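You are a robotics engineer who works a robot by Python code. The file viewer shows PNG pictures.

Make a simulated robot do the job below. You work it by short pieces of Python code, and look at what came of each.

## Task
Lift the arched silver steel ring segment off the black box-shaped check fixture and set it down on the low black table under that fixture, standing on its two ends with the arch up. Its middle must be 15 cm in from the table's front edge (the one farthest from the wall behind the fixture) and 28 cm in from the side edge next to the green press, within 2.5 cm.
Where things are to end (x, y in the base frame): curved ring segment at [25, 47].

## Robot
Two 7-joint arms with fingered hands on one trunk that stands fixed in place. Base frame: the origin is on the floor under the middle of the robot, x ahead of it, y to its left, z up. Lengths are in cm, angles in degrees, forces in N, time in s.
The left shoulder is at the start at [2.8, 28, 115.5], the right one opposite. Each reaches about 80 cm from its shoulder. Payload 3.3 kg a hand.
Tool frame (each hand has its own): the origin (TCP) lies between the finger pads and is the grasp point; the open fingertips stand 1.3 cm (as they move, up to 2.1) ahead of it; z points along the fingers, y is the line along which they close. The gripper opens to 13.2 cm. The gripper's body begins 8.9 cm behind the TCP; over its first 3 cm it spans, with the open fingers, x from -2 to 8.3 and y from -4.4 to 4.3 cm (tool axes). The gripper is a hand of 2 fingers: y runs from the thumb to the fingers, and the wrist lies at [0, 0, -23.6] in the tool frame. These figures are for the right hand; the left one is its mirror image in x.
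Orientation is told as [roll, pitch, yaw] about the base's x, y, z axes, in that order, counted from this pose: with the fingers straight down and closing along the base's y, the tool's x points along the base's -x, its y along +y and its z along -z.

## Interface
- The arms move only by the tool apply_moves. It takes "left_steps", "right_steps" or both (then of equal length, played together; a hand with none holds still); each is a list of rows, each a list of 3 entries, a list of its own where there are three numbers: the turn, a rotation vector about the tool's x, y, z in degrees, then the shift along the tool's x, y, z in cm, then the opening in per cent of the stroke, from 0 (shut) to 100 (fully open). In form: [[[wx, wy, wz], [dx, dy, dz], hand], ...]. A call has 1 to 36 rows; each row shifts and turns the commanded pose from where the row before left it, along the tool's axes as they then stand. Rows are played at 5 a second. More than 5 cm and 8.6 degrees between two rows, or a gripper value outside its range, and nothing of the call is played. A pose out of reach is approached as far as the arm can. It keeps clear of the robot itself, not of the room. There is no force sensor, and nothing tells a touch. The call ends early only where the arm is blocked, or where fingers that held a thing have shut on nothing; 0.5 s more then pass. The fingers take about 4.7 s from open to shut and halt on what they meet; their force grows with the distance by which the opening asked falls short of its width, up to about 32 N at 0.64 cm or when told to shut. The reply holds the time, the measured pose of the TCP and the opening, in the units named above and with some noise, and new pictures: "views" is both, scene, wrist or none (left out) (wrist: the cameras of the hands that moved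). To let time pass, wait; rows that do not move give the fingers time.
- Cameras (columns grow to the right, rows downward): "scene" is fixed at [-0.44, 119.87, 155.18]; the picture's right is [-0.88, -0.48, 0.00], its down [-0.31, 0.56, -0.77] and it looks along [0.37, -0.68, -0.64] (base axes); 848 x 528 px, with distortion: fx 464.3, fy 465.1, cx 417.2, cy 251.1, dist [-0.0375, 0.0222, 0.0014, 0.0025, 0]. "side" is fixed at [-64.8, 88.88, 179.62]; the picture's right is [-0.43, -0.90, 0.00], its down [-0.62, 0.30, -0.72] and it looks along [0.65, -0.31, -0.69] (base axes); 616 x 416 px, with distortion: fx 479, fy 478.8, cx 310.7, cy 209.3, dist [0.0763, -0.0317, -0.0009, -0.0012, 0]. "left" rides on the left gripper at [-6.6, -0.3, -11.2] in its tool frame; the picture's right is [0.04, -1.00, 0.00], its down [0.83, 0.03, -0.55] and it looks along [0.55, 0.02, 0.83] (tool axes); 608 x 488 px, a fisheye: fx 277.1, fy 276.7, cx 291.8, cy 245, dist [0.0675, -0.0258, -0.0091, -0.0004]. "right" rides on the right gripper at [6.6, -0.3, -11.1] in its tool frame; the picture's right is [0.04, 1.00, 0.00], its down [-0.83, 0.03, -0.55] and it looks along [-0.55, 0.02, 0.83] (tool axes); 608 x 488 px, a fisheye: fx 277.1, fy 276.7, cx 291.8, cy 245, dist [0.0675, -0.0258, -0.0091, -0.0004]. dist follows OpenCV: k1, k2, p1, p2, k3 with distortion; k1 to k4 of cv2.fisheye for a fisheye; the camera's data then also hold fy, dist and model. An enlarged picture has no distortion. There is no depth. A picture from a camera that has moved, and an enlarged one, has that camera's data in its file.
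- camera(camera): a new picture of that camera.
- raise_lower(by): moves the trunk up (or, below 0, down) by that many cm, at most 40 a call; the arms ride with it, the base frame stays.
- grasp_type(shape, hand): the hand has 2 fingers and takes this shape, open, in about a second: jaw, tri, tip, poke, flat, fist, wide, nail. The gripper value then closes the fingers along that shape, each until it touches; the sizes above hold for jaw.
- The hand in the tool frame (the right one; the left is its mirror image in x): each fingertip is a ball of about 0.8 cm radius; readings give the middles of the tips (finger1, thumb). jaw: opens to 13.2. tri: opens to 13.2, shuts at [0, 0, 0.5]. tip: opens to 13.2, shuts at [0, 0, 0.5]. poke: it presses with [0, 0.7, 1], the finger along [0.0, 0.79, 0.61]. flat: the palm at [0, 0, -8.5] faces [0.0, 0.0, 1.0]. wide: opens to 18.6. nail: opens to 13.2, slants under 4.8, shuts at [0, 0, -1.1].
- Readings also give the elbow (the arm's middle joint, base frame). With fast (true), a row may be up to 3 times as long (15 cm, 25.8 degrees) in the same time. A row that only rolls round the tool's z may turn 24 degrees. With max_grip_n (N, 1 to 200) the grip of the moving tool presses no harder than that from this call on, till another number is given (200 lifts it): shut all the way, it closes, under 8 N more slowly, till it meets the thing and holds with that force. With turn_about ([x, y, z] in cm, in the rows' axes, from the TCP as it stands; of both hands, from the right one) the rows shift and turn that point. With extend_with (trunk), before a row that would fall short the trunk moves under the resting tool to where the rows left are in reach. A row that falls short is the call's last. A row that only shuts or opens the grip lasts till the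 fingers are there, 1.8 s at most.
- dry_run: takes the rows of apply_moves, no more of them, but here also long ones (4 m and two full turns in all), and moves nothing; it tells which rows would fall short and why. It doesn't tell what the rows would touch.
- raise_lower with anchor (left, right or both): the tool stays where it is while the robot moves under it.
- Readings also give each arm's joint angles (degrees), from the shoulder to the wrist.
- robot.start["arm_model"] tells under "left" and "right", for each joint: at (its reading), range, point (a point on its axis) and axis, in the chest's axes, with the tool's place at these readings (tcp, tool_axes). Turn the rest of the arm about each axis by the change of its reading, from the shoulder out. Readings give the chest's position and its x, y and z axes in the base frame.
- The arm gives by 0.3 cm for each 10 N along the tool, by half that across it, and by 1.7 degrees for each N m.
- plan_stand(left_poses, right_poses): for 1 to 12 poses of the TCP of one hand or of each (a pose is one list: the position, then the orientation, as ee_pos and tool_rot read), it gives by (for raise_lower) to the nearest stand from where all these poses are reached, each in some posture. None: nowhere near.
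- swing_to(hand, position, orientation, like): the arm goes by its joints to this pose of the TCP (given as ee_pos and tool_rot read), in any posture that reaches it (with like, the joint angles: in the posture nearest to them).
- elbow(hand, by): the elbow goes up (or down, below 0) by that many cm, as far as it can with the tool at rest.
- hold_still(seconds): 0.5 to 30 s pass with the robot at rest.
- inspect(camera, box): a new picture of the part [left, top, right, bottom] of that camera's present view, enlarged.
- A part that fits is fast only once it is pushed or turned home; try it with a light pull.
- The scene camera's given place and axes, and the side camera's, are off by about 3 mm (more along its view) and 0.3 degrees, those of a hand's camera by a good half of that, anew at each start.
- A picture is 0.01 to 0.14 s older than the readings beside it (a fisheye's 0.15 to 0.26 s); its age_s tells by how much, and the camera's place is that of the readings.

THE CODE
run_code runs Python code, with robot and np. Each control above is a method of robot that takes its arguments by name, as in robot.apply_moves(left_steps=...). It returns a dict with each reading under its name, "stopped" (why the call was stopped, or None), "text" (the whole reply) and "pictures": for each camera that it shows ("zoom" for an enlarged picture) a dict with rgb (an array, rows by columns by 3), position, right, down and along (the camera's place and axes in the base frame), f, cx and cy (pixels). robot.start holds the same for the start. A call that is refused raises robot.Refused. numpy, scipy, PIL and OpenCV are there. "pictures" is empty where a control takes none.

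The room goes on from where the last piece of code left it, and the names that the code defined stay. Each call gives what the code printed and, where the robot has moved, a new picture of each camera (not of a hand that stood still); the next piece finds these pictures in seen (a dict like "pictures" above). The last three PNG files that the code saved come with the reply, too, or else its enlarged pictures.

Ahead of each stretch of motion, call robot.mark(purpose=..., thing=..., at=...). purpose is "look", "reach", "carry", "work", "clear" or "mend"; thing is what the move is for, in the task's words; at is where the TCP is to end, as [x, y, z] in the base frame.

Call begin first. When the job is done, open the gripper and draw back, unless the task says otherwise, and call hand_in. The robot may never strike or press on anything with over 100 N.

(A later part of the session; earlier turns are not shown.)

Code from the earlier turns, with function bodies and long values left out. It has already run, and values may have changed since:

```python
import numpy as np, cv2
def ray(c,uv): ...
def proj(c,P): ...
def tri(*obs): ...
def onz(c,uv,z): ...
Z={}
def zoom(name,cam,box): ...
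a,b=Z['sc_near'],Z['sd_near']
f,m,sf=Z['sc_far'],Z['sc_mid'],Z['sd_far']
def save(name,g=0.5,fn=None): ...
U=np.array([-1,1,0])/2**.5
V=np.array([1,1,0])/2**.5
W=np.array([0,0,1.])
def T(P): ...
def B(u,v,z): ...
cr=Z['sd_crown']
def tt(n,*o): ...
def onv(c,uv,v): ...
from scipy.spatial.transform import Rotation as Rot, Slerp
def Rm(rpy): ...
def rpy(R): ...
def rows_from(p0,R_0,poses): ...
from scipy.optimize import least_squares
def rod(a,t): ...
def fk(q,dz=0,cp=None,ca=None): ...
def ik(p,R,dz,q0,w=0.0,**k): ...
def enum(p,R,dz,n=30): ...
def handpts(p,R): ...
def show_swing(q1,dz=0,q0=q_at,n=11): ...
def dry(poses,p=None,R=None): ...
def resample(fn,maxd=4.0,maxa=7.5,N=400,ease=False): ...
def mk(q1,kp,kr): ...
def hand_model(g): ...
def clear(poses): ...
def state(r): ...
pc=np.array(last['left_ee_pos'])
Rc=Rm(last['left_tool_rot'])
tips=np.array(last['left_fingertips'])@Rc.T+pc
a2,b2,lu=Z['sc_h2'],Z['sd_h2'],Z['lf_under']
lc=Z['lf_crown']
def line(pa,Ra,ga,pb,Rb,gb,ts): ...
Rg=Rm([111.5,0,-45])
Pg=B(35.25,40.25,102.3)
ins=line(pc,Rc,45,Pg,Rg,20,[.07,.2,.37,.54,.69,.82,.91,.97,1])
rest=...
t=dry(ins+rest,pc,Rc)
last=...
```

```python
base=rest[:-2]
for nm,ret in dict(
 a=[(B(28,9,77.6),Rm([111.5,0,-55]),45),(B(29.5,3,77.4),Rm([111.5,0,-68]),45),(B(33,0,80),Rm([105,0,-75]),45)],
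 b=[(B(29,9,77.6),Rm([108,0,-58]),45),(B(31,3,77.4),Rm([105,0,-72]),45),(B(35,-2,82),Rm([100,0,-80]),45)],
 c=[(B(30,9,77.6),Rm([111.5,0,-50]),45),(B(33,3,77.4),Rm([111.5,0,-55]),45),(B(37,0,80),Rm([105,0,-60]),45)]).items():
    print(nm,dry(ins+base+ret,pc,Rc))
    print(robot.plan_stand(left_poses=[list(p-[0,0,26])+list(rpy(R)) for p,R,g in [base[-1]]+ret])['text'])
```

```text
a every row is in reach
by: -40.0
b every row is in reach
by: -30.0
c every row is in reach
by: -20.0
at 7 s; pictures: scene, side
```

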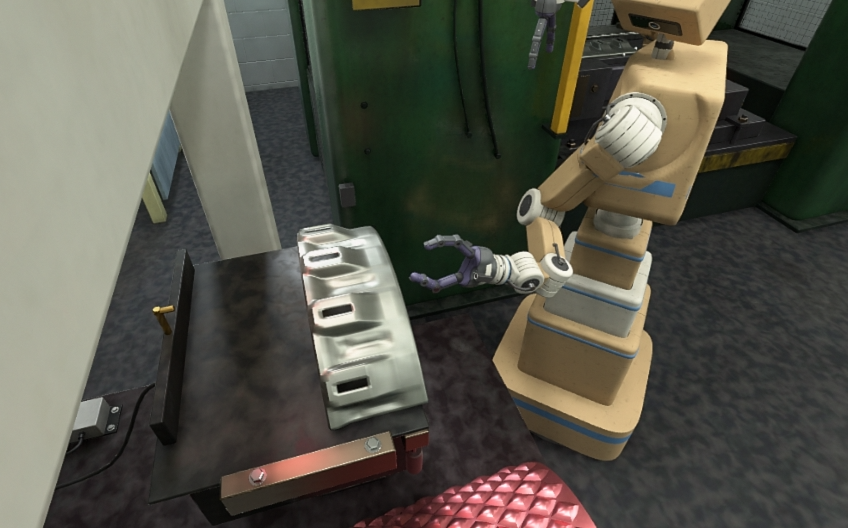

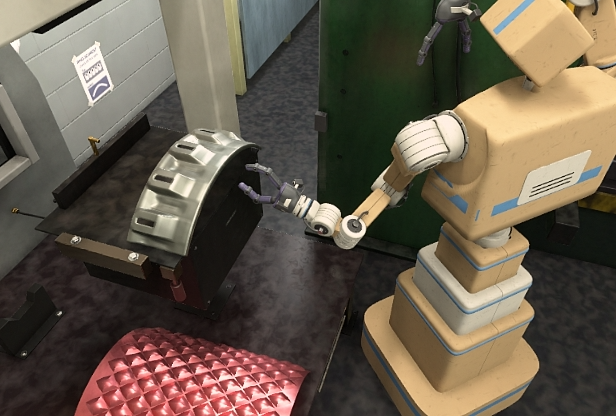

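```python
robot.mark(purpose='reach',thing='arched silver steel ring segment',at=Pg.round(1).tolist())
r=robot.apply_moves(left_steps=rows_from(pc,Rc,ins));state(r);last=r
zoom('sc_h3','scene',[310,215,430,310]);save('sc_h3',.8)
zoom('sd_h3','side',[165,130,285,210]);save('sd_h3',.8)
zoom('lf_h3','left',[180,160,420,440]);save('lf_h3',.5)
```

```text
t 9.0 stopped None tcp [39.22, 70.81, 102.12] [ 35.42  40.4  102.12] rot [111.1, -0.1, -44.9] w 2.6 tips [[-0.05, 2.41, 0.7], [0.03, -2.62, 0.67]] q [44.2, 0.0, 101.3, 95.2, -60.1, -12.5, -24.1] elbow [21.91, 30.74, 93.52] chest [1.08, 0.4, 115.44] [-43.6, 32.5]
sc_h3 5.53 times; it has an f, cx and cy of its own (527, 848, 3)
sd_h3 5.18 times; it has an f, cx and cy of its own (417, 616, 3)
lf_h3 1.79 times; it has an f, cx and cy of its own (608, 608, 3)
at 9 s; pictures: scene, left, side, sc_h3.png, sd_h3.png, lf_h3.png
```

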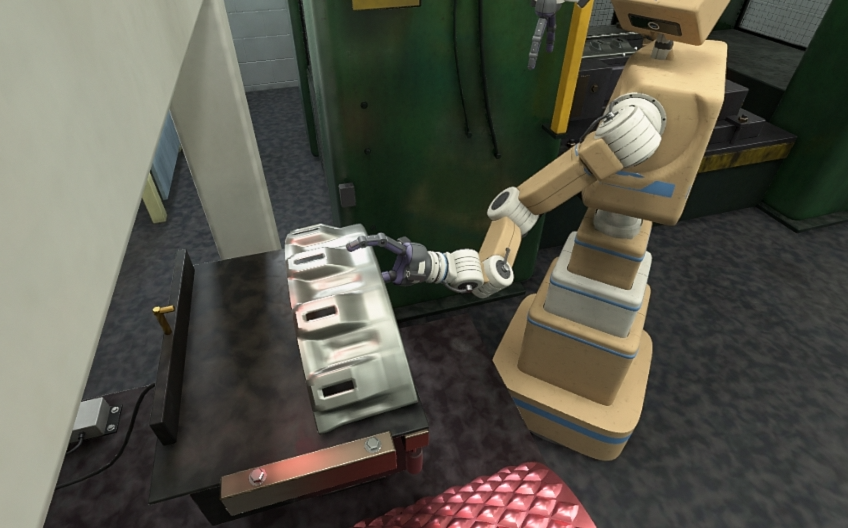

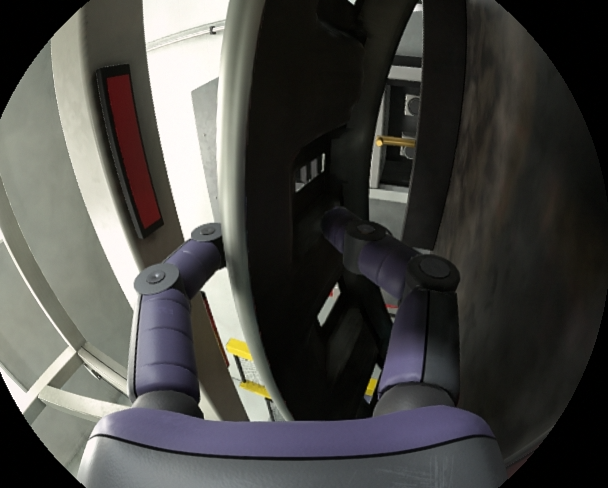

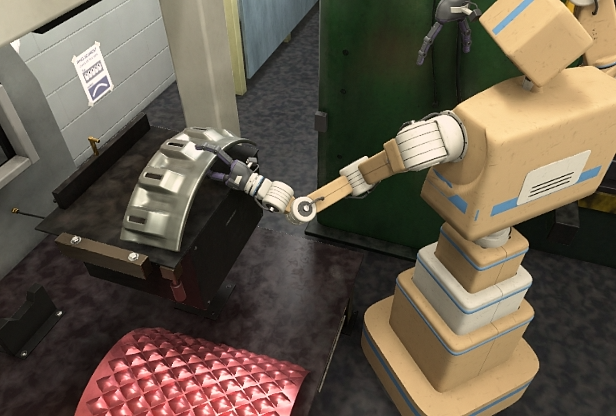

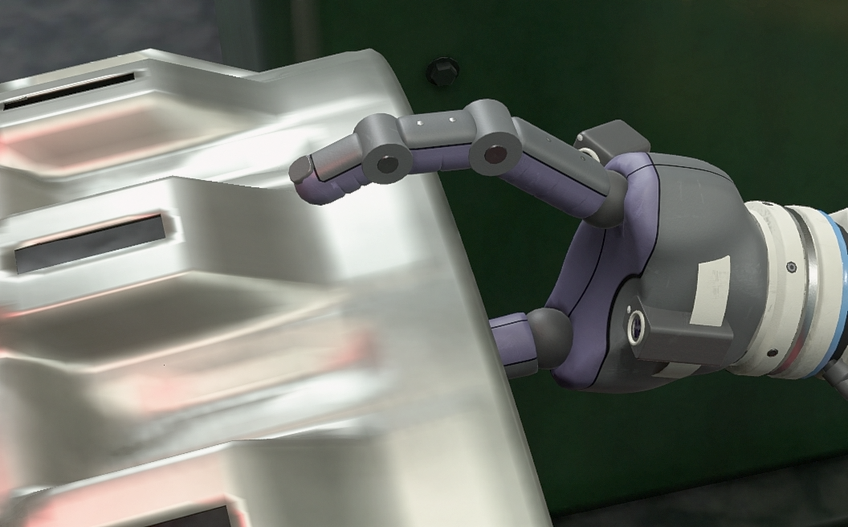

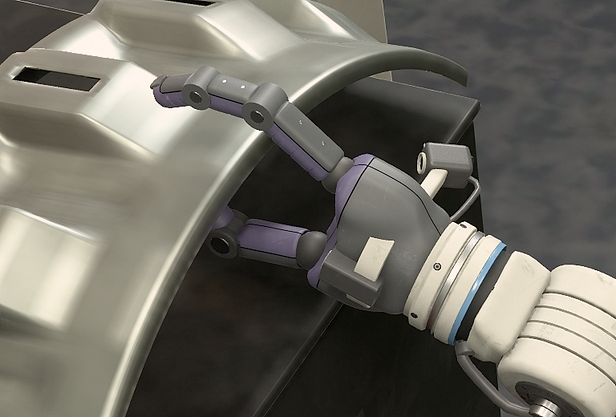

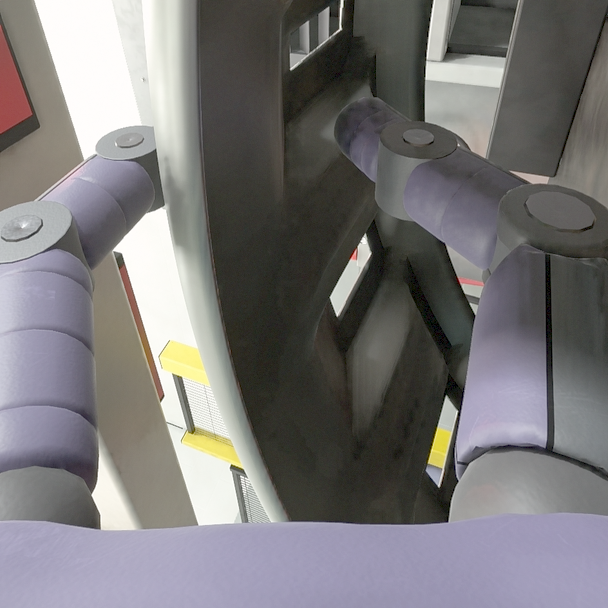

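```python
a3,b3,l3=Z['sc_h3'],Z['sd_h3'],Z['lf_h3']
pc=np.array(last['left_ee_pos']);Rc=Rm(last['left_tool_rot'])
print(last['text'])
for n,p,q in [('ftip',(315,182),(167,92)),('fdip',(386,164),(195,97)),('fpip',(495,154),(257,117)),('fbase',(603,200),(338,172)),('tbase',(546,336),(313,249))]:
    P,r=tri((a3,p),(b3,q));print(n,T(P),(Rc.T@(P-pc)).round(2),r)
tt('slot3 fb',(a3,(14,249)),(b3,(25,66)))
tt('slot3 ff',(a3,(160,213)),(b3,(102,78)))
tt('slot3 nf',(a3,(165,237)),(b3,(89,92)))
tt('slot3 nb',(a3,(17,274)),(b3,(12,80)))
rr=robot.camera(camera='left');print(rr['text'],rr.keys())
zoom('sc_near2','scene',[300,360,440,450]);save('sc_near2',.8)
zoom('sd_near2','side',[105,195,205,285]);save('sd_near2',.8)
zoom('rt_2','right',[480,190,608,320]);save('rt_2',.8)
```

```text
time: 9.0
left_ee_pos: [39.22, 70.81, 102.12]
left_tool_rot: [111.1, -0.1, -44.9]
left_gripper_width: 2.6
left_shape: jaw
left_fingertips: [[-0.05, 2.41, 0.7], [0.03, -2.62, 0.67]]
left_joint angles: [44.2, 0.0, 101.3, 95.2, -60.1, -12.5, -24.1]
left_elbow: [21.91, 30.74, 93.52]
right_ee_pos: [28.09, 4.73, 121.07]
right_tool_rot: [0.0, 0.1, 0.0]
right_gripper_width: 13.15
right_shape: jaw
right_fingertips: [[0.02, 7.42, 0.41], [-0.03, -7.36, 0.49]]
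right_joint angles: [168.2, -19.1, -128.3, 64.4, -10.7, 92.1, 133.4]
right_elbow: [11.06, -16.31, 141.35]
left joints allow a turn about the tool's z of: [220.0, -200.0]
trunk travel left (down, up): [-43.6, 32.5]
chest position: [1.08, 0.4, 115.44]
chest axes: [[0.9992, -0.0001, -0.0407], [0.0, 1.0, -0.0027], [0.0407, 0.0027, 0.9992]]
ftip [ 35.76  40.69 104.7 ] [0.33 2.3  1.21] [0.11, 0.11]
fdip [ 36.54  38.54 105.49] [ 1.11  3.81 -0.51] [0.14, 0.14]
fpip [ 36.59  35.13 105.15] [ 1.17  4.72 -3.82] [0.14, 0.14]
fbase [ 35.76  31.53 101.9 ] [ 0.36  2.99 -8.35] [0.05, 0.05]
tbase [35.8  33.62 96.39] [ 0.4  -2.91 -8.38] [0.13, 0.13]
slot3 fb [ 34.46  50.01 103.16] [0.1, 0.1]
slot3 ff [ 34.37  45.46 103.45] [0.11, 0.11]
slot3 nf [ 35.65  45.47 103.49] [0.13, 0.13]
slot3 nb [ 35.71  50.03 103.15] [0.12, 0.12]
taken dict_keys(['stopped', 'text', 'taken', 'pictures'])
sc_near2 5.77 times; it has an f, cx and cy of its own (527, 848, 3)
sd_near2 4.66 times; it has an f, cx and cy of its own (417, 616, 3)
rt_2 0.51 times; it has an f, cx and cy of its own (608, 608, 3)
at 9 s; pictures: sc_near2.png, sd_near2.png, rt_2.png
```

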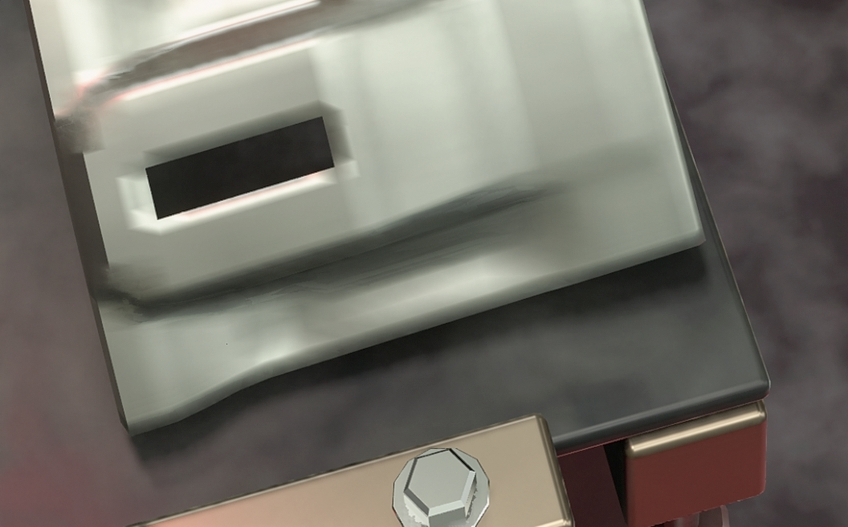

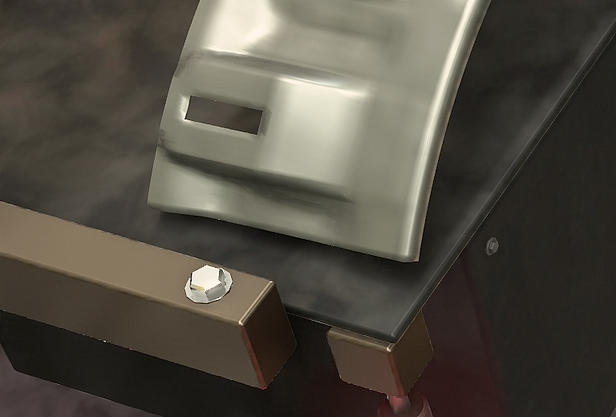

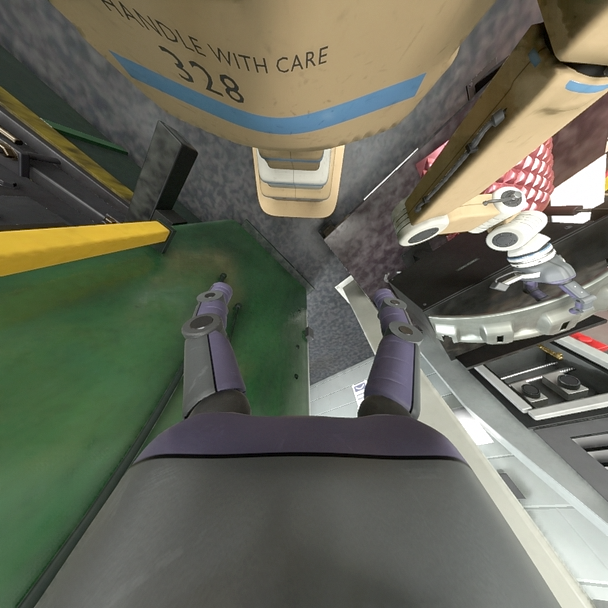

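```python
a4,b4=Z['sc_near2'],Z['sd_near2']
A_=[tri((a,(705,245)),(b,(408,258)))[0],tri((a,(139,411)),(b,(133,189)))[0],tri((a,(172,146)),(b,(183,82)))[0],tri((a,(347,102)),(b,(258,101)))[0],tri((a,(357,152)),(b,(251,125)))[0],tri((a,(181,197)),(b,(177,104)))[0],
 tri((f,(206,278)),(cr,(152,71)))[0],tri((f,(380,246)),(cr,(266,96)))[0],tri((f,(386,274)),(cr,(248,117)))[0],tri((f,(211,307)),(cr,(133,90)))[0]]
B_=[tri((a4,(704,242)),(b4,(418,261)))[0],tri((a4,(131,436)),(b4,(148,207)))[0],tri((a4,(145,169)),(b4,(191,95)))[0],tri((a4,(323,116)),(b4,(264,110)))[0],tri((a4,(334,166)),(b4,(257,135)))[0],tri((a4,(157,219)),(b4,(185,119)))[0],
 tri((a3,(14,249)),(b3,(25,66)))[0],tri((a3,(160,213)),(b3,(102,78)))[0],tri((a3,(165,237)),(b3,(89,92)))[0],tri((a3,(17,274)),(b3,(12,80)))[0]]
bias=np.array([.35,.55,.2])
A_=np.array([T(x) for x in A_])-bias;B_=np.array([T(x) for x in B_])-bias
print(np.c_[A_,B_,B_-A_])
Rk,rms=Rot.align_vectors(B_-B_.mean(0),A_-A_.mean(0));print(Rk.as_rotvec(degrees=True),rms)
torest=lambda x:Rk.inv().apply(x-B_.mean(0))+A_.mean(0)
tips=np.array(last['left_fingertips'])@Rc.T+pc
print('tips in rest frame',[torest(T(x)).round(2) for x in tips])
print('thumb dip',torest(T(Rc@[0,-3.4,-1.4]+pc)))
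zoom('lf_th','left',[280,130,400,260]);save('lf_th',.4)
```

```text
[[ 58.42  33.12  89.32  58.64  34.88  90.53   0.22   1.76   1.21]
 [ 59.84  48.74  90.68  60.11  50.45  90.77   0.27   1.71   0.09]
 [ 55.94  46.71  95.86  56.11  48.88  96.04   0.17   2.17   0.18]
 [ 55.89  42.15  95.87  56.09  44.29  96.4    0.2    2.14   0.53]
 [ 56.9   42.15  95.04  57.11  44.27  95.57   0.21   2.12   0.53]
 [ 56.88  46.72  95.02  57.11  48.82  95.21   0.23   2.1    0.19]
 [ 33.87  46.8  102.74  34.11  49.46 102.96   0.24   2.66   0.22]
 [ 33.94  42.19 102.82  34.02  44.91 103.25   0.08   2.72   0.43]
 [ 35.17  42.22 102.8   35.3   44.92 103.29   0.13   2.7    0.49]
 [ 35.13  46.81 102.79  35.36  49.48 102.95   0.23   2.67   0.16]]
[-4.0415756  -0.09961967 -0.13277474] 0.20080654973755835
tips in rest frame [array([ 35.2 ,  37.4 , 103.81]), array([35.27, 39.52, 99.25])]
thumb dip [35.22631313 37.96602544 97.65306886]
lf_th 4.27 times; it has an f, cx and cy of its own (608, 608, 3)
at 9 s; pictures: lf_th.png
```

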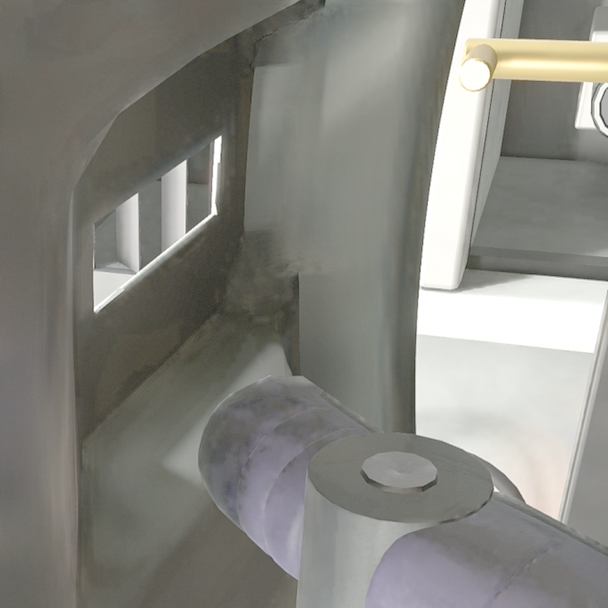

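```python
r=robot.apply_moves(left_steps=[[[0,0,0],[0,0,0],0]]);state(r);last=r
zoom('sc_h4','scene',[300,215,420,310]);save('sc_h4',.8)
zoom('sd_h4','side',[155,130,275,210]);save('sd_h4',.8)
zoom('lf_h4','left',[180,160,420,440]);save('lf_h4',.5)
```

```text
t 11.6 stopped None tcp [39.29, 70.81, 102.25] [ 35.37  40.45 102.25] rot [110.8, -0.2, -44.9] w 1.55 tips [[-0.04, 0.22, 0.32], [0.0, -2.26, 0.41]] q [44.5, -0.3, 101.2, 96.0, -59.9, -13.1, -23.8] elbow [21.91, 30.75, 93.54] chest [1.11, 0.43, 115.44] [-43.6, 32.5]
sc_h4 5.53 times; it has an f, cx and cy of its own (527, 848, 3)
sd_h4 5.18 times; it has an f, cx and cy of its own (417, 616, 3)
lf_h4 1.79 times; it has an f, cx and cy of its own (608, 608, 3)
at 12 s; pictures: scene, left, side, sc_h4.png, sd_h4.png, lf_h4.png
```

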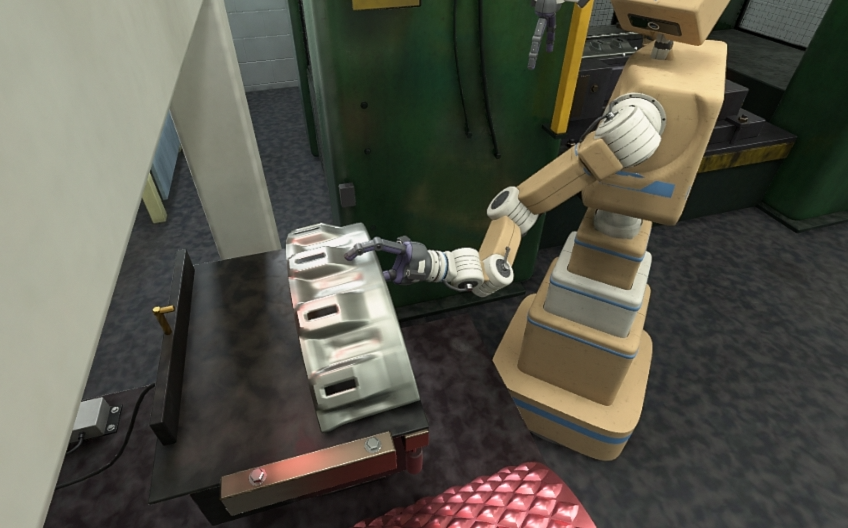

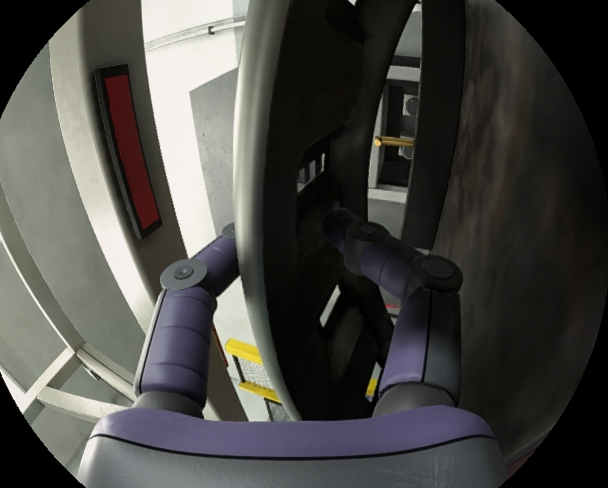

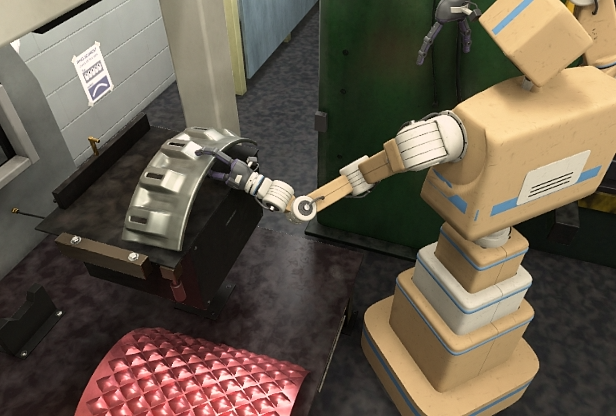

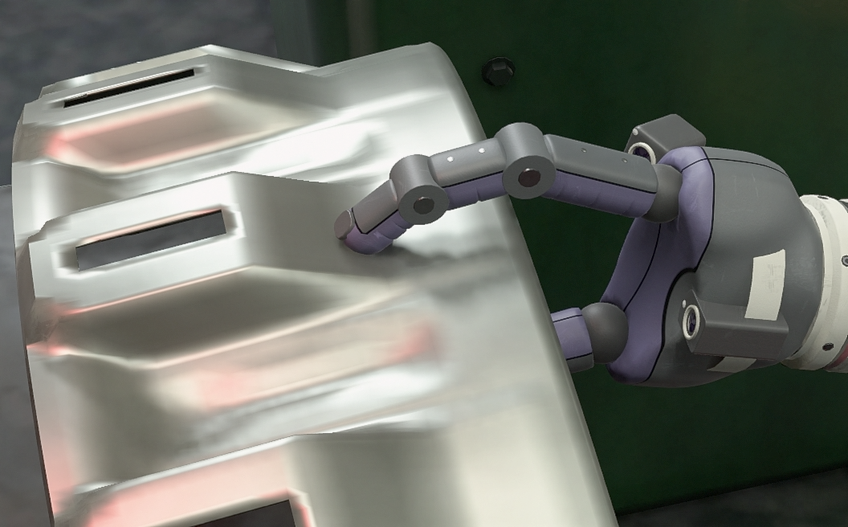

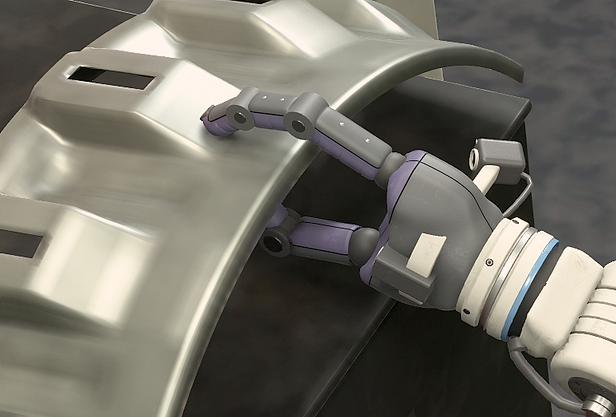

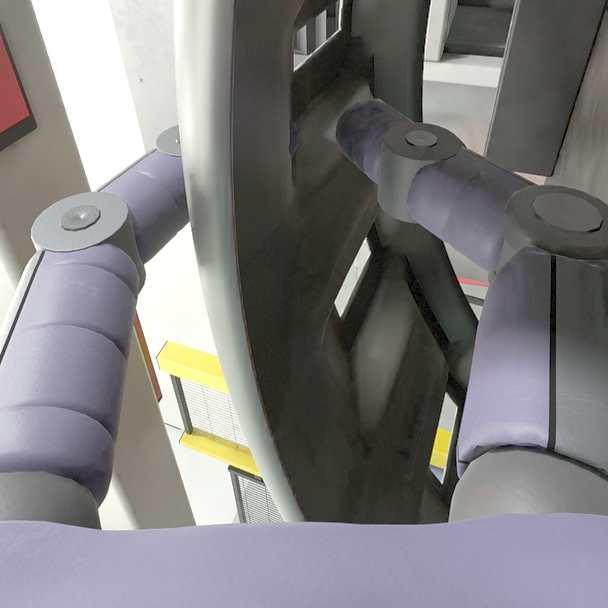

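```python
pc=np.array(last['left_ee_pos']);Rc=Rm(last['left_tool_rot'])
robot.mark(purpose='carry',thing='arched silver steel ring segment',at=B(27.3,12.5,52).round(1).tolist())
lift=line(pc,Rc,0,pc+[0,0,4.5],Rc,0,[.08,.22,.4,.6,.78,.92,1])
r=robot.apply_moves(left_steps=rows_from(pc,Rc,lift));state(r);last=r
zoom('sc_h5','scene',[280,195,460,440]);save('sc_h5',.8)
zoom('sd_h5','side',[105,105,285,260]);save('sd_h5',.8)
zoom('lf_h5','left',[180,160,420,440]);save('lf_h5',.5)
```

```text
t 14.0 stopped None tcp [39.39, 70.71, 106.73] [ 35.23  40.45 106.73] rot [111.2, 0.0, -45.0] w 1.56 tips [[-0.04, 0.22, 0.32], [0.0, -2.26, 0.41]] q [48.7, 0.1, 99.0, 102.9, -59.7, -19.9, -20.4] elbow [23.61, 30.84, 94.95] chest [1.22, 0.35, 115.27] [-43.6, 32.5]
sc_h5 2.14 times; it has an f, cx and cy of its own (527, 848, 3)
sd_h5 2.70 times; it has an f, cx and cy of its own (417, 616, 3)
lf_h5 1.79 times; it has an f, cx and cy of its own (608, 608, 3)
at 14 s; pictures: scene, left, side, sc_h5.png, sd_h5.png, lf_h5.png
```

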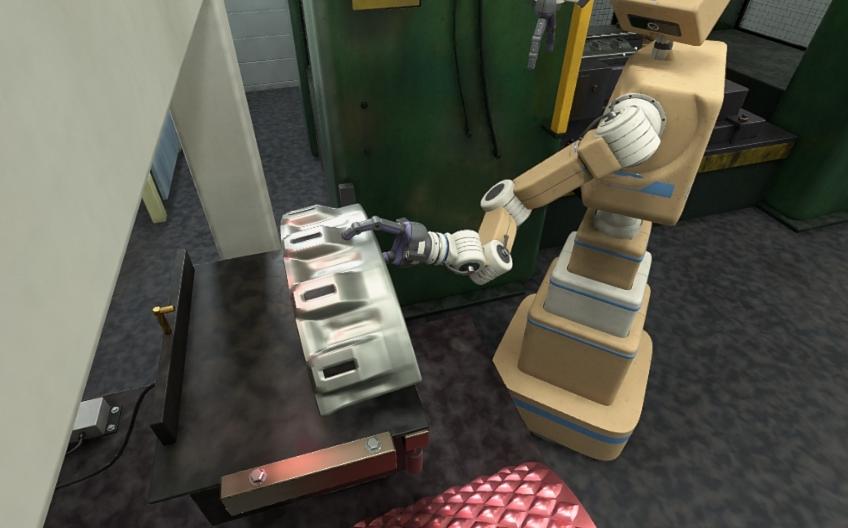

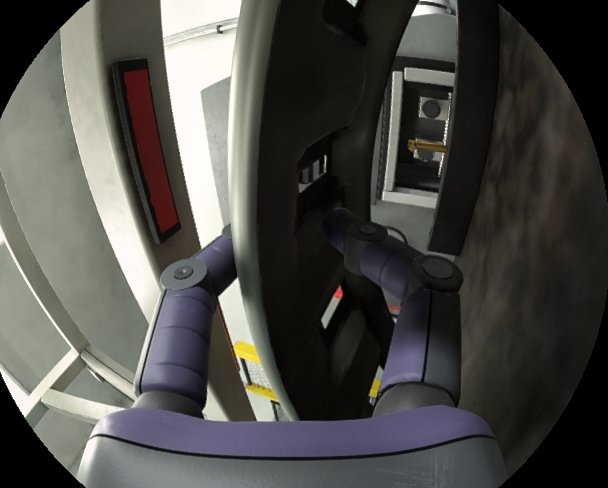

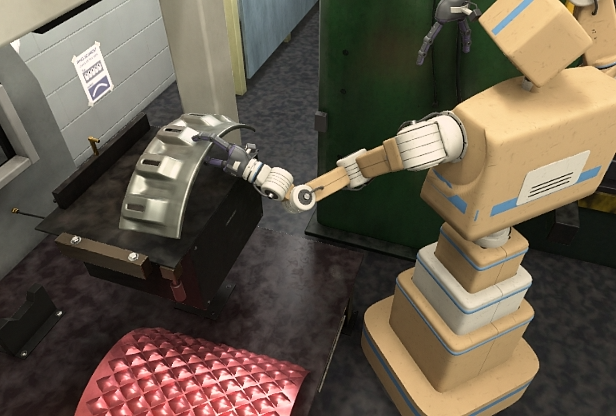

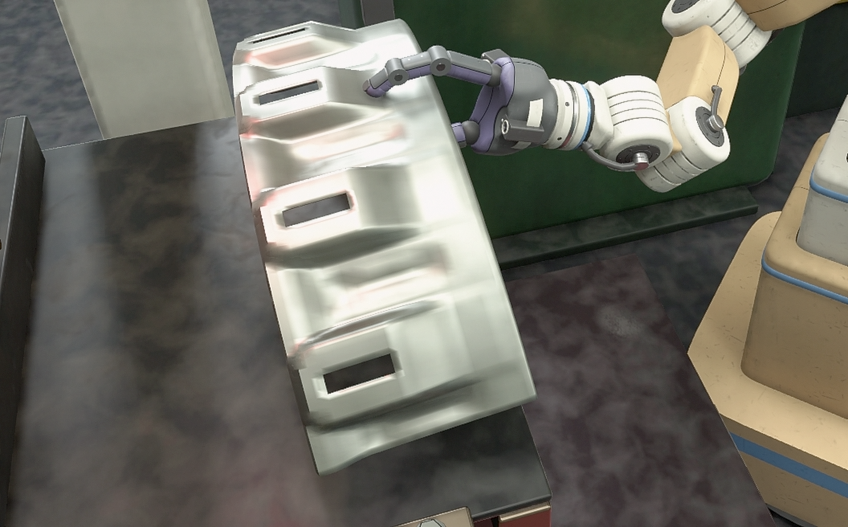

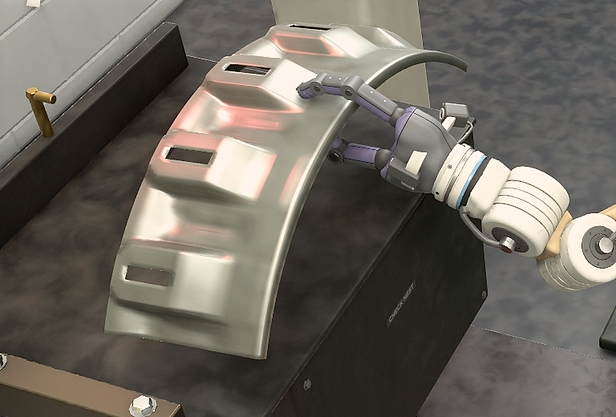

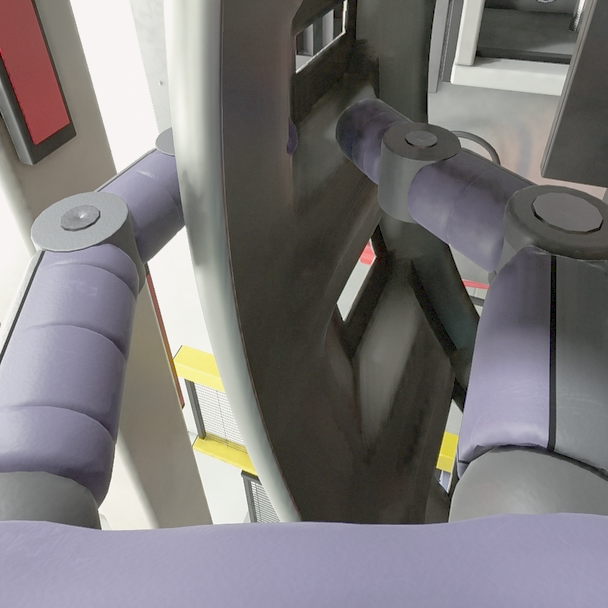

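```python
a5,b5=Z['sc_h5'],Z['sd_h5']
# model points in the segment's rest place (table axes): nf, nb, slot1 x4, slot3 x4, slot2 x4, ff
M=np.r_[A_,np.array([T(x) for x in ([36.7,83.09,101.49],[33.51,79.81,101.45],[32.62,80.7,101.07],[35.84,83.96,101.08])])-bias,[onv(sf,(523,209),33.65)-bias]]
print(M[-1])
Mb=np.array([B(*x) for x in M]);bb=bias[0]*U+bias[1]*V+bias[2]*W
cen=B(35.4,40.9,96)
def fitpose(obs,x0=None,bb=bb):
    def fun(x):
        X=Rot.from_rotvec(x[:3]).apply(Mb-cen)+cen+x[3:]
        return np.concatenate([(proj(c,X[i]+bb)[0]-uv)/c['f']*1000 for c,i,uv in obs])
    s=least_squares(fun,np.zeros(6) if x0 is None else x0);x=s.x
    w=np.degrees(x[:3]);print('rot about U,V,W',np.round([w@U,w@V,w@W],1),'centre',T(cen+x[3:]),(cen+x[3:]).round(2),'rms mrad',np.sqrt(np.mean(s.fun**2)).round(2))
    X=Rot.from_rotvec(x[:3]).apply(Mb-cen)+cen+x[3:];print('nf,nb,ff',T(X[0]),T(X[1]),T(X[-1]));return x
obs=[(a5,i,uv) for i,uv in enumerate([(536,398),(319,474),(323,374),(391,352),(395,373),(327,395),(257,95),(317,79),(319,89),(259,106),(282,208),(346,192),(350,209),(285,227)])]
obs+=[(b5,i,uv) for i,uv in enumerate([(266,358),(104,331),(128,265),(171,271),(168,286),(125,279),(230,63),(270,68),(264,74),(224,70),(171,147),(213,152),(207,164),(165,159),(465,71)])]
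x5=fitpose(obs)
pc=np.array(last['left_ee_pos']);Rc=Rm(last['left_tool_rot'])
Ro_t=Rc.T@Rot.from_rotvec(x5[:3]).as_matrix();co_t=Rc.T@(cen+x5[3:]-pc);print(co_t,'level hand rot',rpy(Ro_t.T))
```

```text
[13.08 33.1  89.4 ]
rot about U,V,W [ 5.1 -0.8  1.3] centre [ 35.33  42.9  101.25] [ 41.05  72.52 101.25] rms mrad 1.12
nf,nb,ff [58.07 34.02 94.99] [59.85 49.67 94.93] [12.75 35.05 95.68]
[ 0.10584609 -5.99047612  0.30295329] level hand rot [116.30154485   0.88262155 -46.24427453]
at 14 s; pictures: none, as the robot has not moved
```

```python
from scipy.interpolate import PchipInterpolator,CubicSpline
def smooth(pts,Ra,Rb,ga,gb,step=2.2,rfun=None):
    pts=np.array(pts);d=np.r_[0,np.cumsum(np.linalg.norm(np.diff(pts,axis=0),axis=1))];sp=PchipInterpolator(d/d[-1],pts)
    n=int(np.ceil(d[-1]/step));w=np.r_[.2,.45,.7,.9,np.ones(max(n-4,0)),.9,.7,.45,.2];t=np.cumsum(w)/w.sum()
    rv=Rot.from_matrix(Ra.T@Rb).as_rotvec()
    return [(sp(s),Ra@Rot.from_rotvec(rv*(rfun(s) if rfun else s)).as_matrix(),ga+(gb-ga)*s) for s in t]
Rp=Rm([115,.7,-46.2])
ctarget=B(27.4,14.0,39.2+96-89.25)
Pp=ctarget-Rp@co_t;print(T(Pp),Pp)
print(robot.plan_stand(left_poses=[list(Pp)+list(rpy(Rp)),list(Pp+[0,0,5])+list(rpy(Rp))])['text'])
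for dzz in (26,30):
    carry=smooth([pc,B(34.5,29,107),B(33,20.5,104),B(30,15,95),Pp+[0,0,dzz+5]+.5*V],Rc,Rp,0,0)
    print(len(carry),dry(carry+[(Pp+[0,0,dzz],Rp,0),(B(30,7,52+dzz),Rm([111,0,-52]),45),(B(34,2,51+dzz),Rm([108,0,-58]),45)],pc,Rc))
print(np.array([T(p+R@co_t) for p,R,g in carry]))
```

```text
[27.29 11.19 51.25] [24.31740846 44.40875724 51.24949281]
by: None
25 left hand would fall short: row 26 (row 26: the arm would meet the robot's body; short by 3.3 cm and 0.0 degrees; another posture of the arm reaches the last pose; with extend_with the robot looks for a place from which the rows are in reach)
23 every row is in reach
[[ 35.33  42.46 101.29]
 [ 35.31  41.49 101.35]
 [ 35.27  39.99 101.42]
 [ 35.19  38.07 101.49]
 [ 35.05  35.98 101.53]
 [ 34.87  33.92 101.56]
 [ 34.65  31.88 101.57]
 [ 34.4   29.81 101.41]
 [ 34.14  27.65 100.86]
 [ 33.81  25.59 100.04]
 [ 33.37  23.82  99.08]
 [ 32.81  22.45  98.03]
 [ 32.24  21.25  96.58]
 [ 31.67  20.16  94.8 ]
 [ 31.1   19.17  92.85]
 [ 30.51  18.27  90.88]
 [ 29.9   17.45  89.03]
 [ 29.29  16.67  87.18]
 [ 28.7   15.93  85.3 ]
 [ 28.18  15.32  83.58]
 [ 27.77  14.88  82.22]
 [ 27.52  14.61  81.34]
 [ 27.4   14.5   80.95]]
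at 14 s; pictures: scene, side
```

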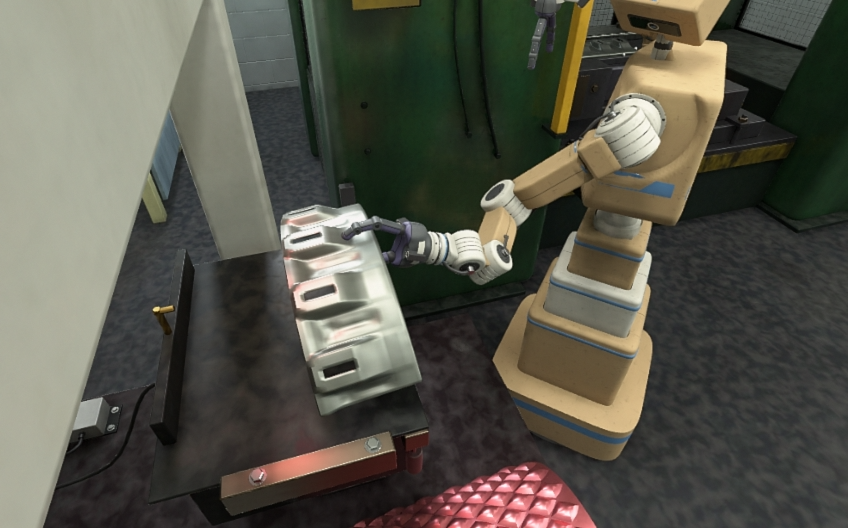

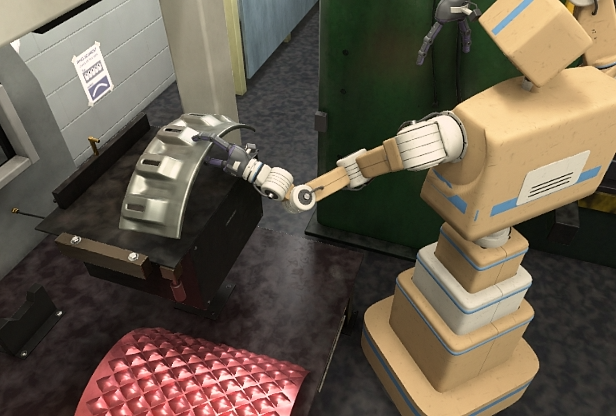

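```python
def pose_for(u,v,al,yaw,dz=0):
    R=Rm([al,.7,yaw]);return B(u,v,46.1+dz)-R@co_t,R
def ps(*pp):return robot.plan_stand(left_poses=[[float(x) for x in list(p)+list(rpy(R))] for p,R in pp])['text'][4:]
for al in (108,111,113,115):
  for yaw in (-46.2,-50):
    print(al,yaw,[(v,ps(pose_for(27.4,v,al,yaw)),ps(pose_for(27.4,v,al,yaw),pose_for(27.4,v,al,yaw,4))) for v in (13,14,14.7,15.4,16.5)])
```

```text
108 -46.2 [(13, '-20.0', 'None'), (14, '-20.0', 'None'), (14.7, '-20.0', 'None'), (15.4, '-30.0', '-30.0'), (16.5, '-30.0', '-30.0')]
108 -50 [(13, '-20.0', 'None'), (14, '-30.0', '-30.0'), (14.7, '-30.0', '-30.0'), (15.4, '-30.0', '-30.0'), (16.5, '-30.0', '-30.0')]
111 -46.2 [(13, '-20.0', 'None'), (14, '-20.0', 'None'), (14.7, '-20.0', 'None'), (15.4, '-40.0', '-40.0'), (16.5, '-30.0', '-30.0')]
111 -50 [(13, '-20.0', 'None'), (14, '-40.0', '-40.0'), (14.7, '-30.0', '-30.0'), (15.4, '-30.0', '-30.0'), (16.5, '-30.0', '-30.0')]
113 -46.2 [(13, '-20.0', '-20.0'), (14, '-20.0', '-20.0'), (14.7, '-20.0', '-20.0'), (15.4, '-40.0', '-40.0'), (16.5, '-30.0', '-30.0')]
113 -50 [(13, '-20.0', '-20.0'), (14, '-40.0', '-40.0'), (14.7, '-30.0', '-30.0'), (15.4, '-30.0', '-30.0'), (16.5, '-30.0', '-30.0')]
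115 -46.2 [(13, 'None', 'None'), (14, 'None', 'None'), (14.7, 'None', 'None'), (15.4, '-40.0', '-40.0'), (16.5, '-30.0', '-30.0')]
115 -50 [(13, 'None', 'None'), (14, '-40.0', '-40.0'), (14.7, '-30.0', '-30.0'), (15.4, '-30.0', '-30.0'), (16.5, '-30.0', '-30.0')]
at 14 s; pictures: scene, side
```

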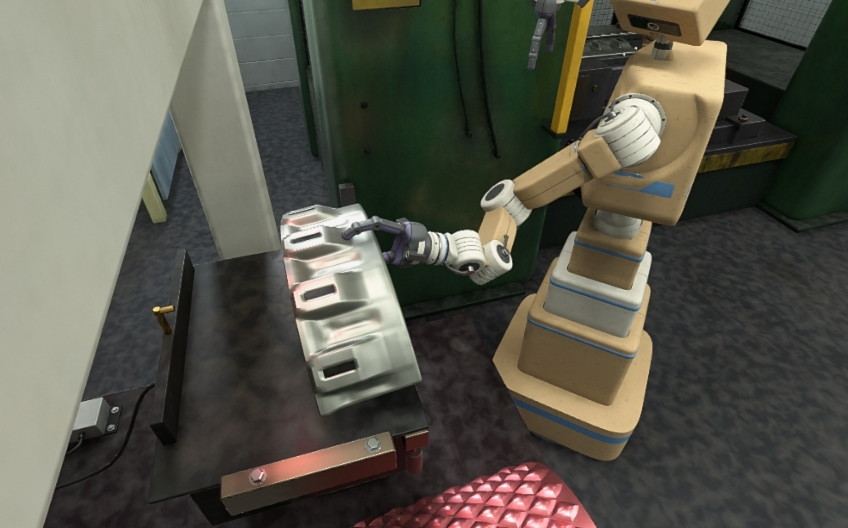

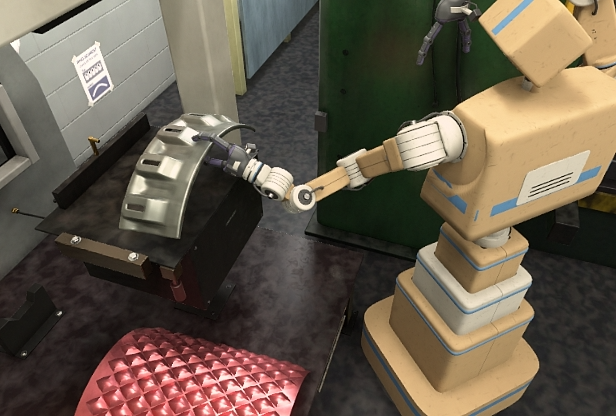

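```python
for yaw in (-51,-52,-53):
    Pp,Rp=pose_for(27.5,14.2,115,yaw)
    ret=[(B(31,7.5,51),Rm([112,0,-56])),(B(33.5,3.5,50.6),Rm([110,0,-61])),(B(36,0,51),Rm([108,0,-65]))]
    print(yaw,T(Pp),ps((Pp,Rp),(Pp+[0,0,4],Rp)),[ps(x) for x in ret],ps((Pp,Rp),*ret))
    for dzz in (30,33):
        carry=smooth([pc,B(34.5,29,107.2),B(33,19.5,104.5),B(30.5,14.5,96),Pp+[0,0,dzz+4.5]],Rc,Rp,0,0,rfun=lambda s:s**1.5)
        print(len(carry),dry(carry+[(Pp+[0,0,dzz],Rp,0)]+[(p+[0,0,dzz],R,45) for p,R in ret],pc,Rc))
Pp,Rp=pose_for(27.5,14.2,115,-52)
enum(Pp,Rp,-32,40)
def corners(p,R):
    X=(Mb-cen)@(R@Ro_t).T+p+R@co_t
    fb=(B(11,48.7,89.3)-cen)@(R@Ro_t).T+p+R@co_t;nb=(B(58.5,48.7,89.3)-cen)@(R@Ro_t).T+p+R@co_t
    return np.r_[T(X[0]),T(nb),T(X[-1]),T(fb)].round(1)
for p,R,g in carry:print(corners(p,R))
```

```text
-51 [27.62 11.39 51.4 ] -30.0 ['-30.0', '-30.0', '-30.0'] -30.0
24 every row is in reach
23 every row is in reach
-52 [27.67 11.39 51.4 ] -30.0 ['-30.0', '-30.0', '-30.0'] -30.0
24 every row is in reach
23 every row is in reach
-53 [27.72 11.4  51.4 ] -30.0 ['-30.0', '-30.0', '-30.0'] -30.0
24 every row is in reach
23 every row is in reach
   [-30.  -2.  -3.  88.  60.  50.  30.] elbow [-10.  27.  57.] wrist [ 7. 32. 41.]
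   [-29. -21.  30.  94.   3.  58.   1.] elbow [-10.  19.  58.] wrist [ 7. 32. 41.]
   [-26.   8. -20.  81.  83.  41.  41.] elbow [-9. 31. 57.] wrist [ 7. 32. 41.]
[58.1 33.6 95.  58.5 49.1 93.6 12.7 34.6 95.7 11.  50.2 94.3]
[58.  32.7 95.1 58.4 48.2 93.7 12.7 33.7 95.8 11.  49.3 94.4]
[58.  31.3 95.2 58.4 46.8 93.8 12.7 32.2 95.9 10.9 47.8 94.5]
[58.  29.5 95.4 58.3 45.  94.  12.6 30.3 96.  10.8 45.9 94.6]
[57.8 27.6 95.4 58.1 43.1 94.1 12.5 28.2 96.1 10.6 43.8 94.7]
[57.7 25.7 95.4 57.9 41.2 94.1 12.4 26.1 96.1 10.4 41.6 94.7]
[57.6 23.9 95.4 57.7 39.4 94.2 12.2 24.  96.1 10.2 39.6 94.8]
[57.4 22.  95.4 57.4 37.5 94.1 12.  21.9 96.   9.9 37.4 94.7]
[57.2 20.  95.  57.1 35.6 93.8 11.9 19.6 95.6  9.6 35.2 94.4]
[57.  18.1 94.4 56.8 33.6 93.3 11.6 17.4 95.   9.3 32.9 93.8]
[56.7 16.4 93.7 56.4 31.9 92.6 11.4 15.3 94.3  8.9 30.8 93.2]
[56.3 14.9 92.9 55.9 30.5 91.9 11.  13.5 93.4  8.4 29.  92.4]
[55.9 13.9 91.9 55.3 29.4 90.9 10.6 12.1 92.4  7.9 27.6 91.4]
[55.4 13.  90.3 54.8 28.6 89.4 10.2 10.9 90.8  7.3 26.3 89.9]
[55.  12.3 88.5 54.2 27.8 87.6  9.8  9.7 88.9  6.8 25.2 88. ]
[54.6 11.6 86.5 53.6 27.2 85.7  9.3  8.7 86.9  6.2 24.1 86.1]
[54.  11.  84.5 53.  26.6 83.8  8.8  7.7 84.9  5.6 23.  84.2]
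[53.4 10.5 82.8 52.2 26.  82.2  8.2  6.7 83.2  4.8 22.1 82.5]
[52.8 10.  81.  51.4 25.5 80.5  7.6  5.8 81.4  4.1 21.1 80.7]
[52.2  9.6 79.4 50.6 25.1 79.   7.1  4.9 79.7  3.4 20.2 79.2]
[51.7  9.3 78.2 50.1 24.8 77.8  6.7  4.3 78.4  2.9 19.5 77.9]
[51.4  9.1 77.4 49.7 24.6 77.   6.4  3.9 77.6  2.5 19.1 77.1]
[51.3  9.  77.  49.5 24.5 76.7  6.2  3.7 77.2  2.4 18.9 76.8]
at 14 s; pictures: scene, side
```

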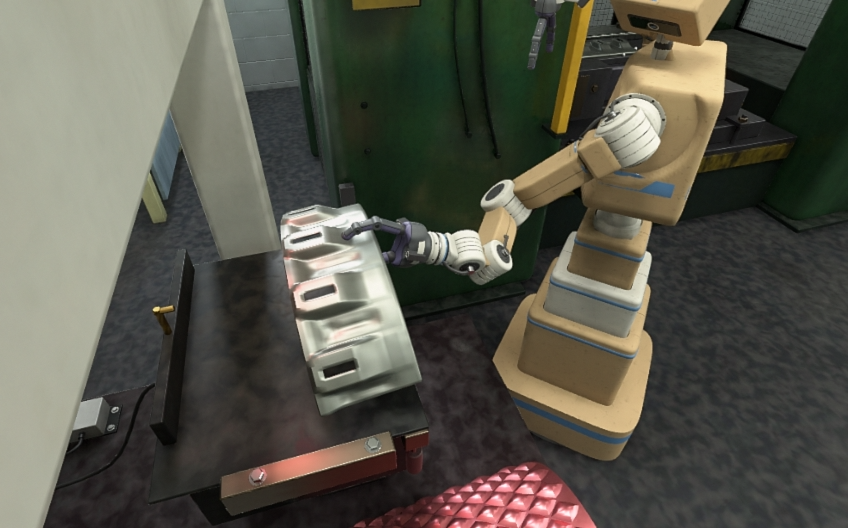

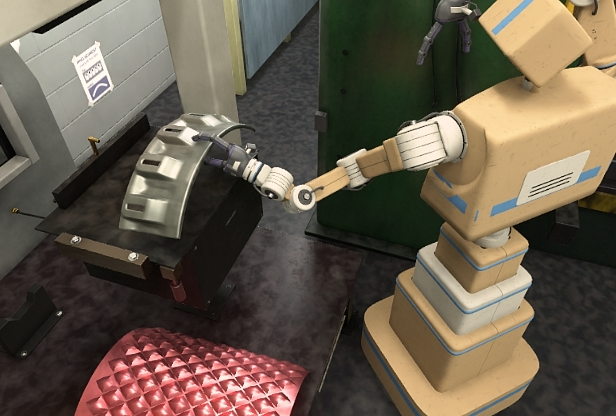

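```python
Pp,Rp=pose_for(27.5,14.2,115,-51.5)
carry=smooth([pc,B(34.5,29,107.3),B(33,19.5,104.8),B(30.5,14.5,96),Pp+[0,0,36]],Rc,Rp,0,0,step=2.0,rfun=lambda s:s**1.5)
t=dry(carry+[(Pp+[0,0,31],Rp,0)],pc,Rc);print(len(carry),t)
if t.startswith('every'):
    robot.mark(purpose='carry',thing='arched silver steel ring segment',at=Pp.round(1).tolist())
    r=robot.apply_moves(left_steps=rows_from(pc,Rc,carry));state(r);last=r
    zoom('lf_h6','left',[180,160,420,440]);save('lf_h6',.5)
```

```text
25 every row is in reach
t 20.7 stopped None tcp [24.28, 44.95, 87.58] [27.7  11.55 87.58] rot [115.1, 0.7, -51.6] w 1.52 tips [[-0.04, 0.22, 0.32], [0.0, -2.26, 0.41]] q [-37.3, -8.9, 6.9, 104.5, 36.5, 48.5, 13.6] elbow [-13.41, 23.84, 91.32] chest [0.96, 0.24, 115.36] [-43.6, 32.5]
lf_h6 1.79 times; it has an f, cx and cy of its own (608, 608, 3)
at 21 s; pictures: scene, left, side, lf_h6.png
```

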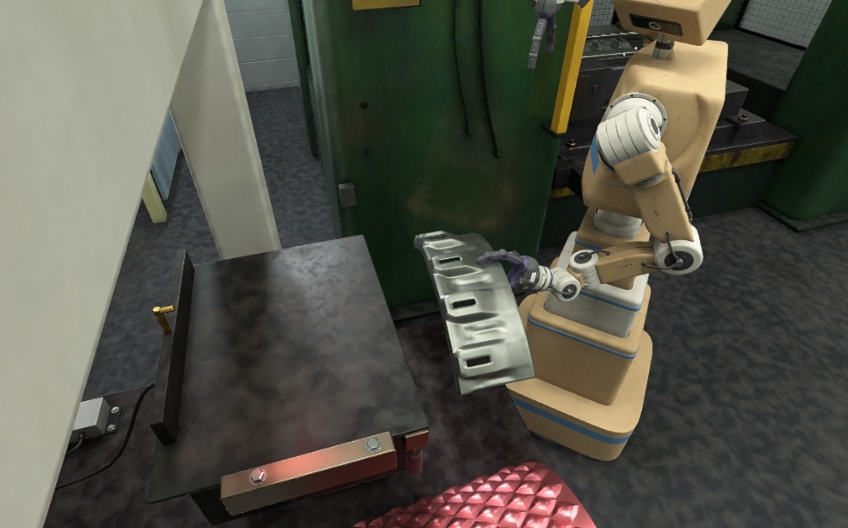

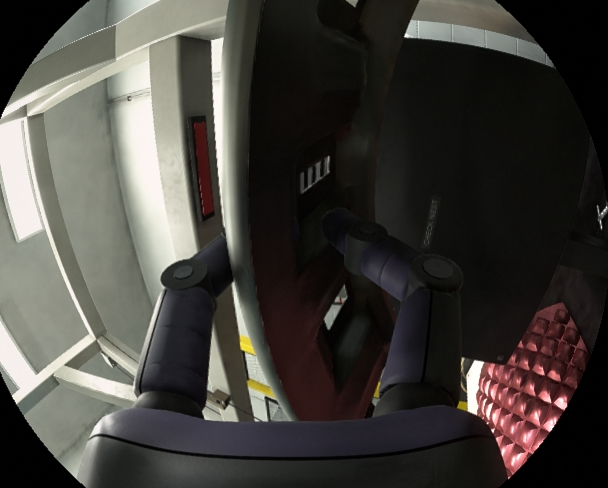

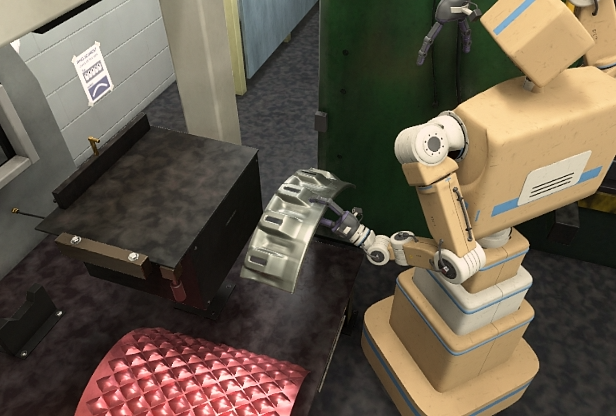

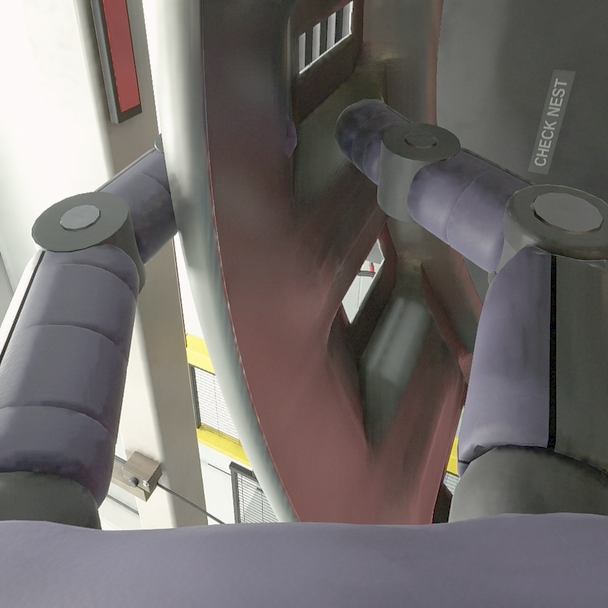

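```python
zoom('sc_h6','scene',[405,225,545,400]);save('sc_h6',.8)
zoom('sd_h6','side',[232,162,362,298]);save('sd_h6',.8)
```

```text
sc_h6 3.01 times; it has an f, cx and cy of its own (527, 848, 3)
sd_h6 3.07 times; it has an f, cx and cy of its own (417, 616, 3)
at 21 s; pictures: sc_h6.png, sd_h6.png
```

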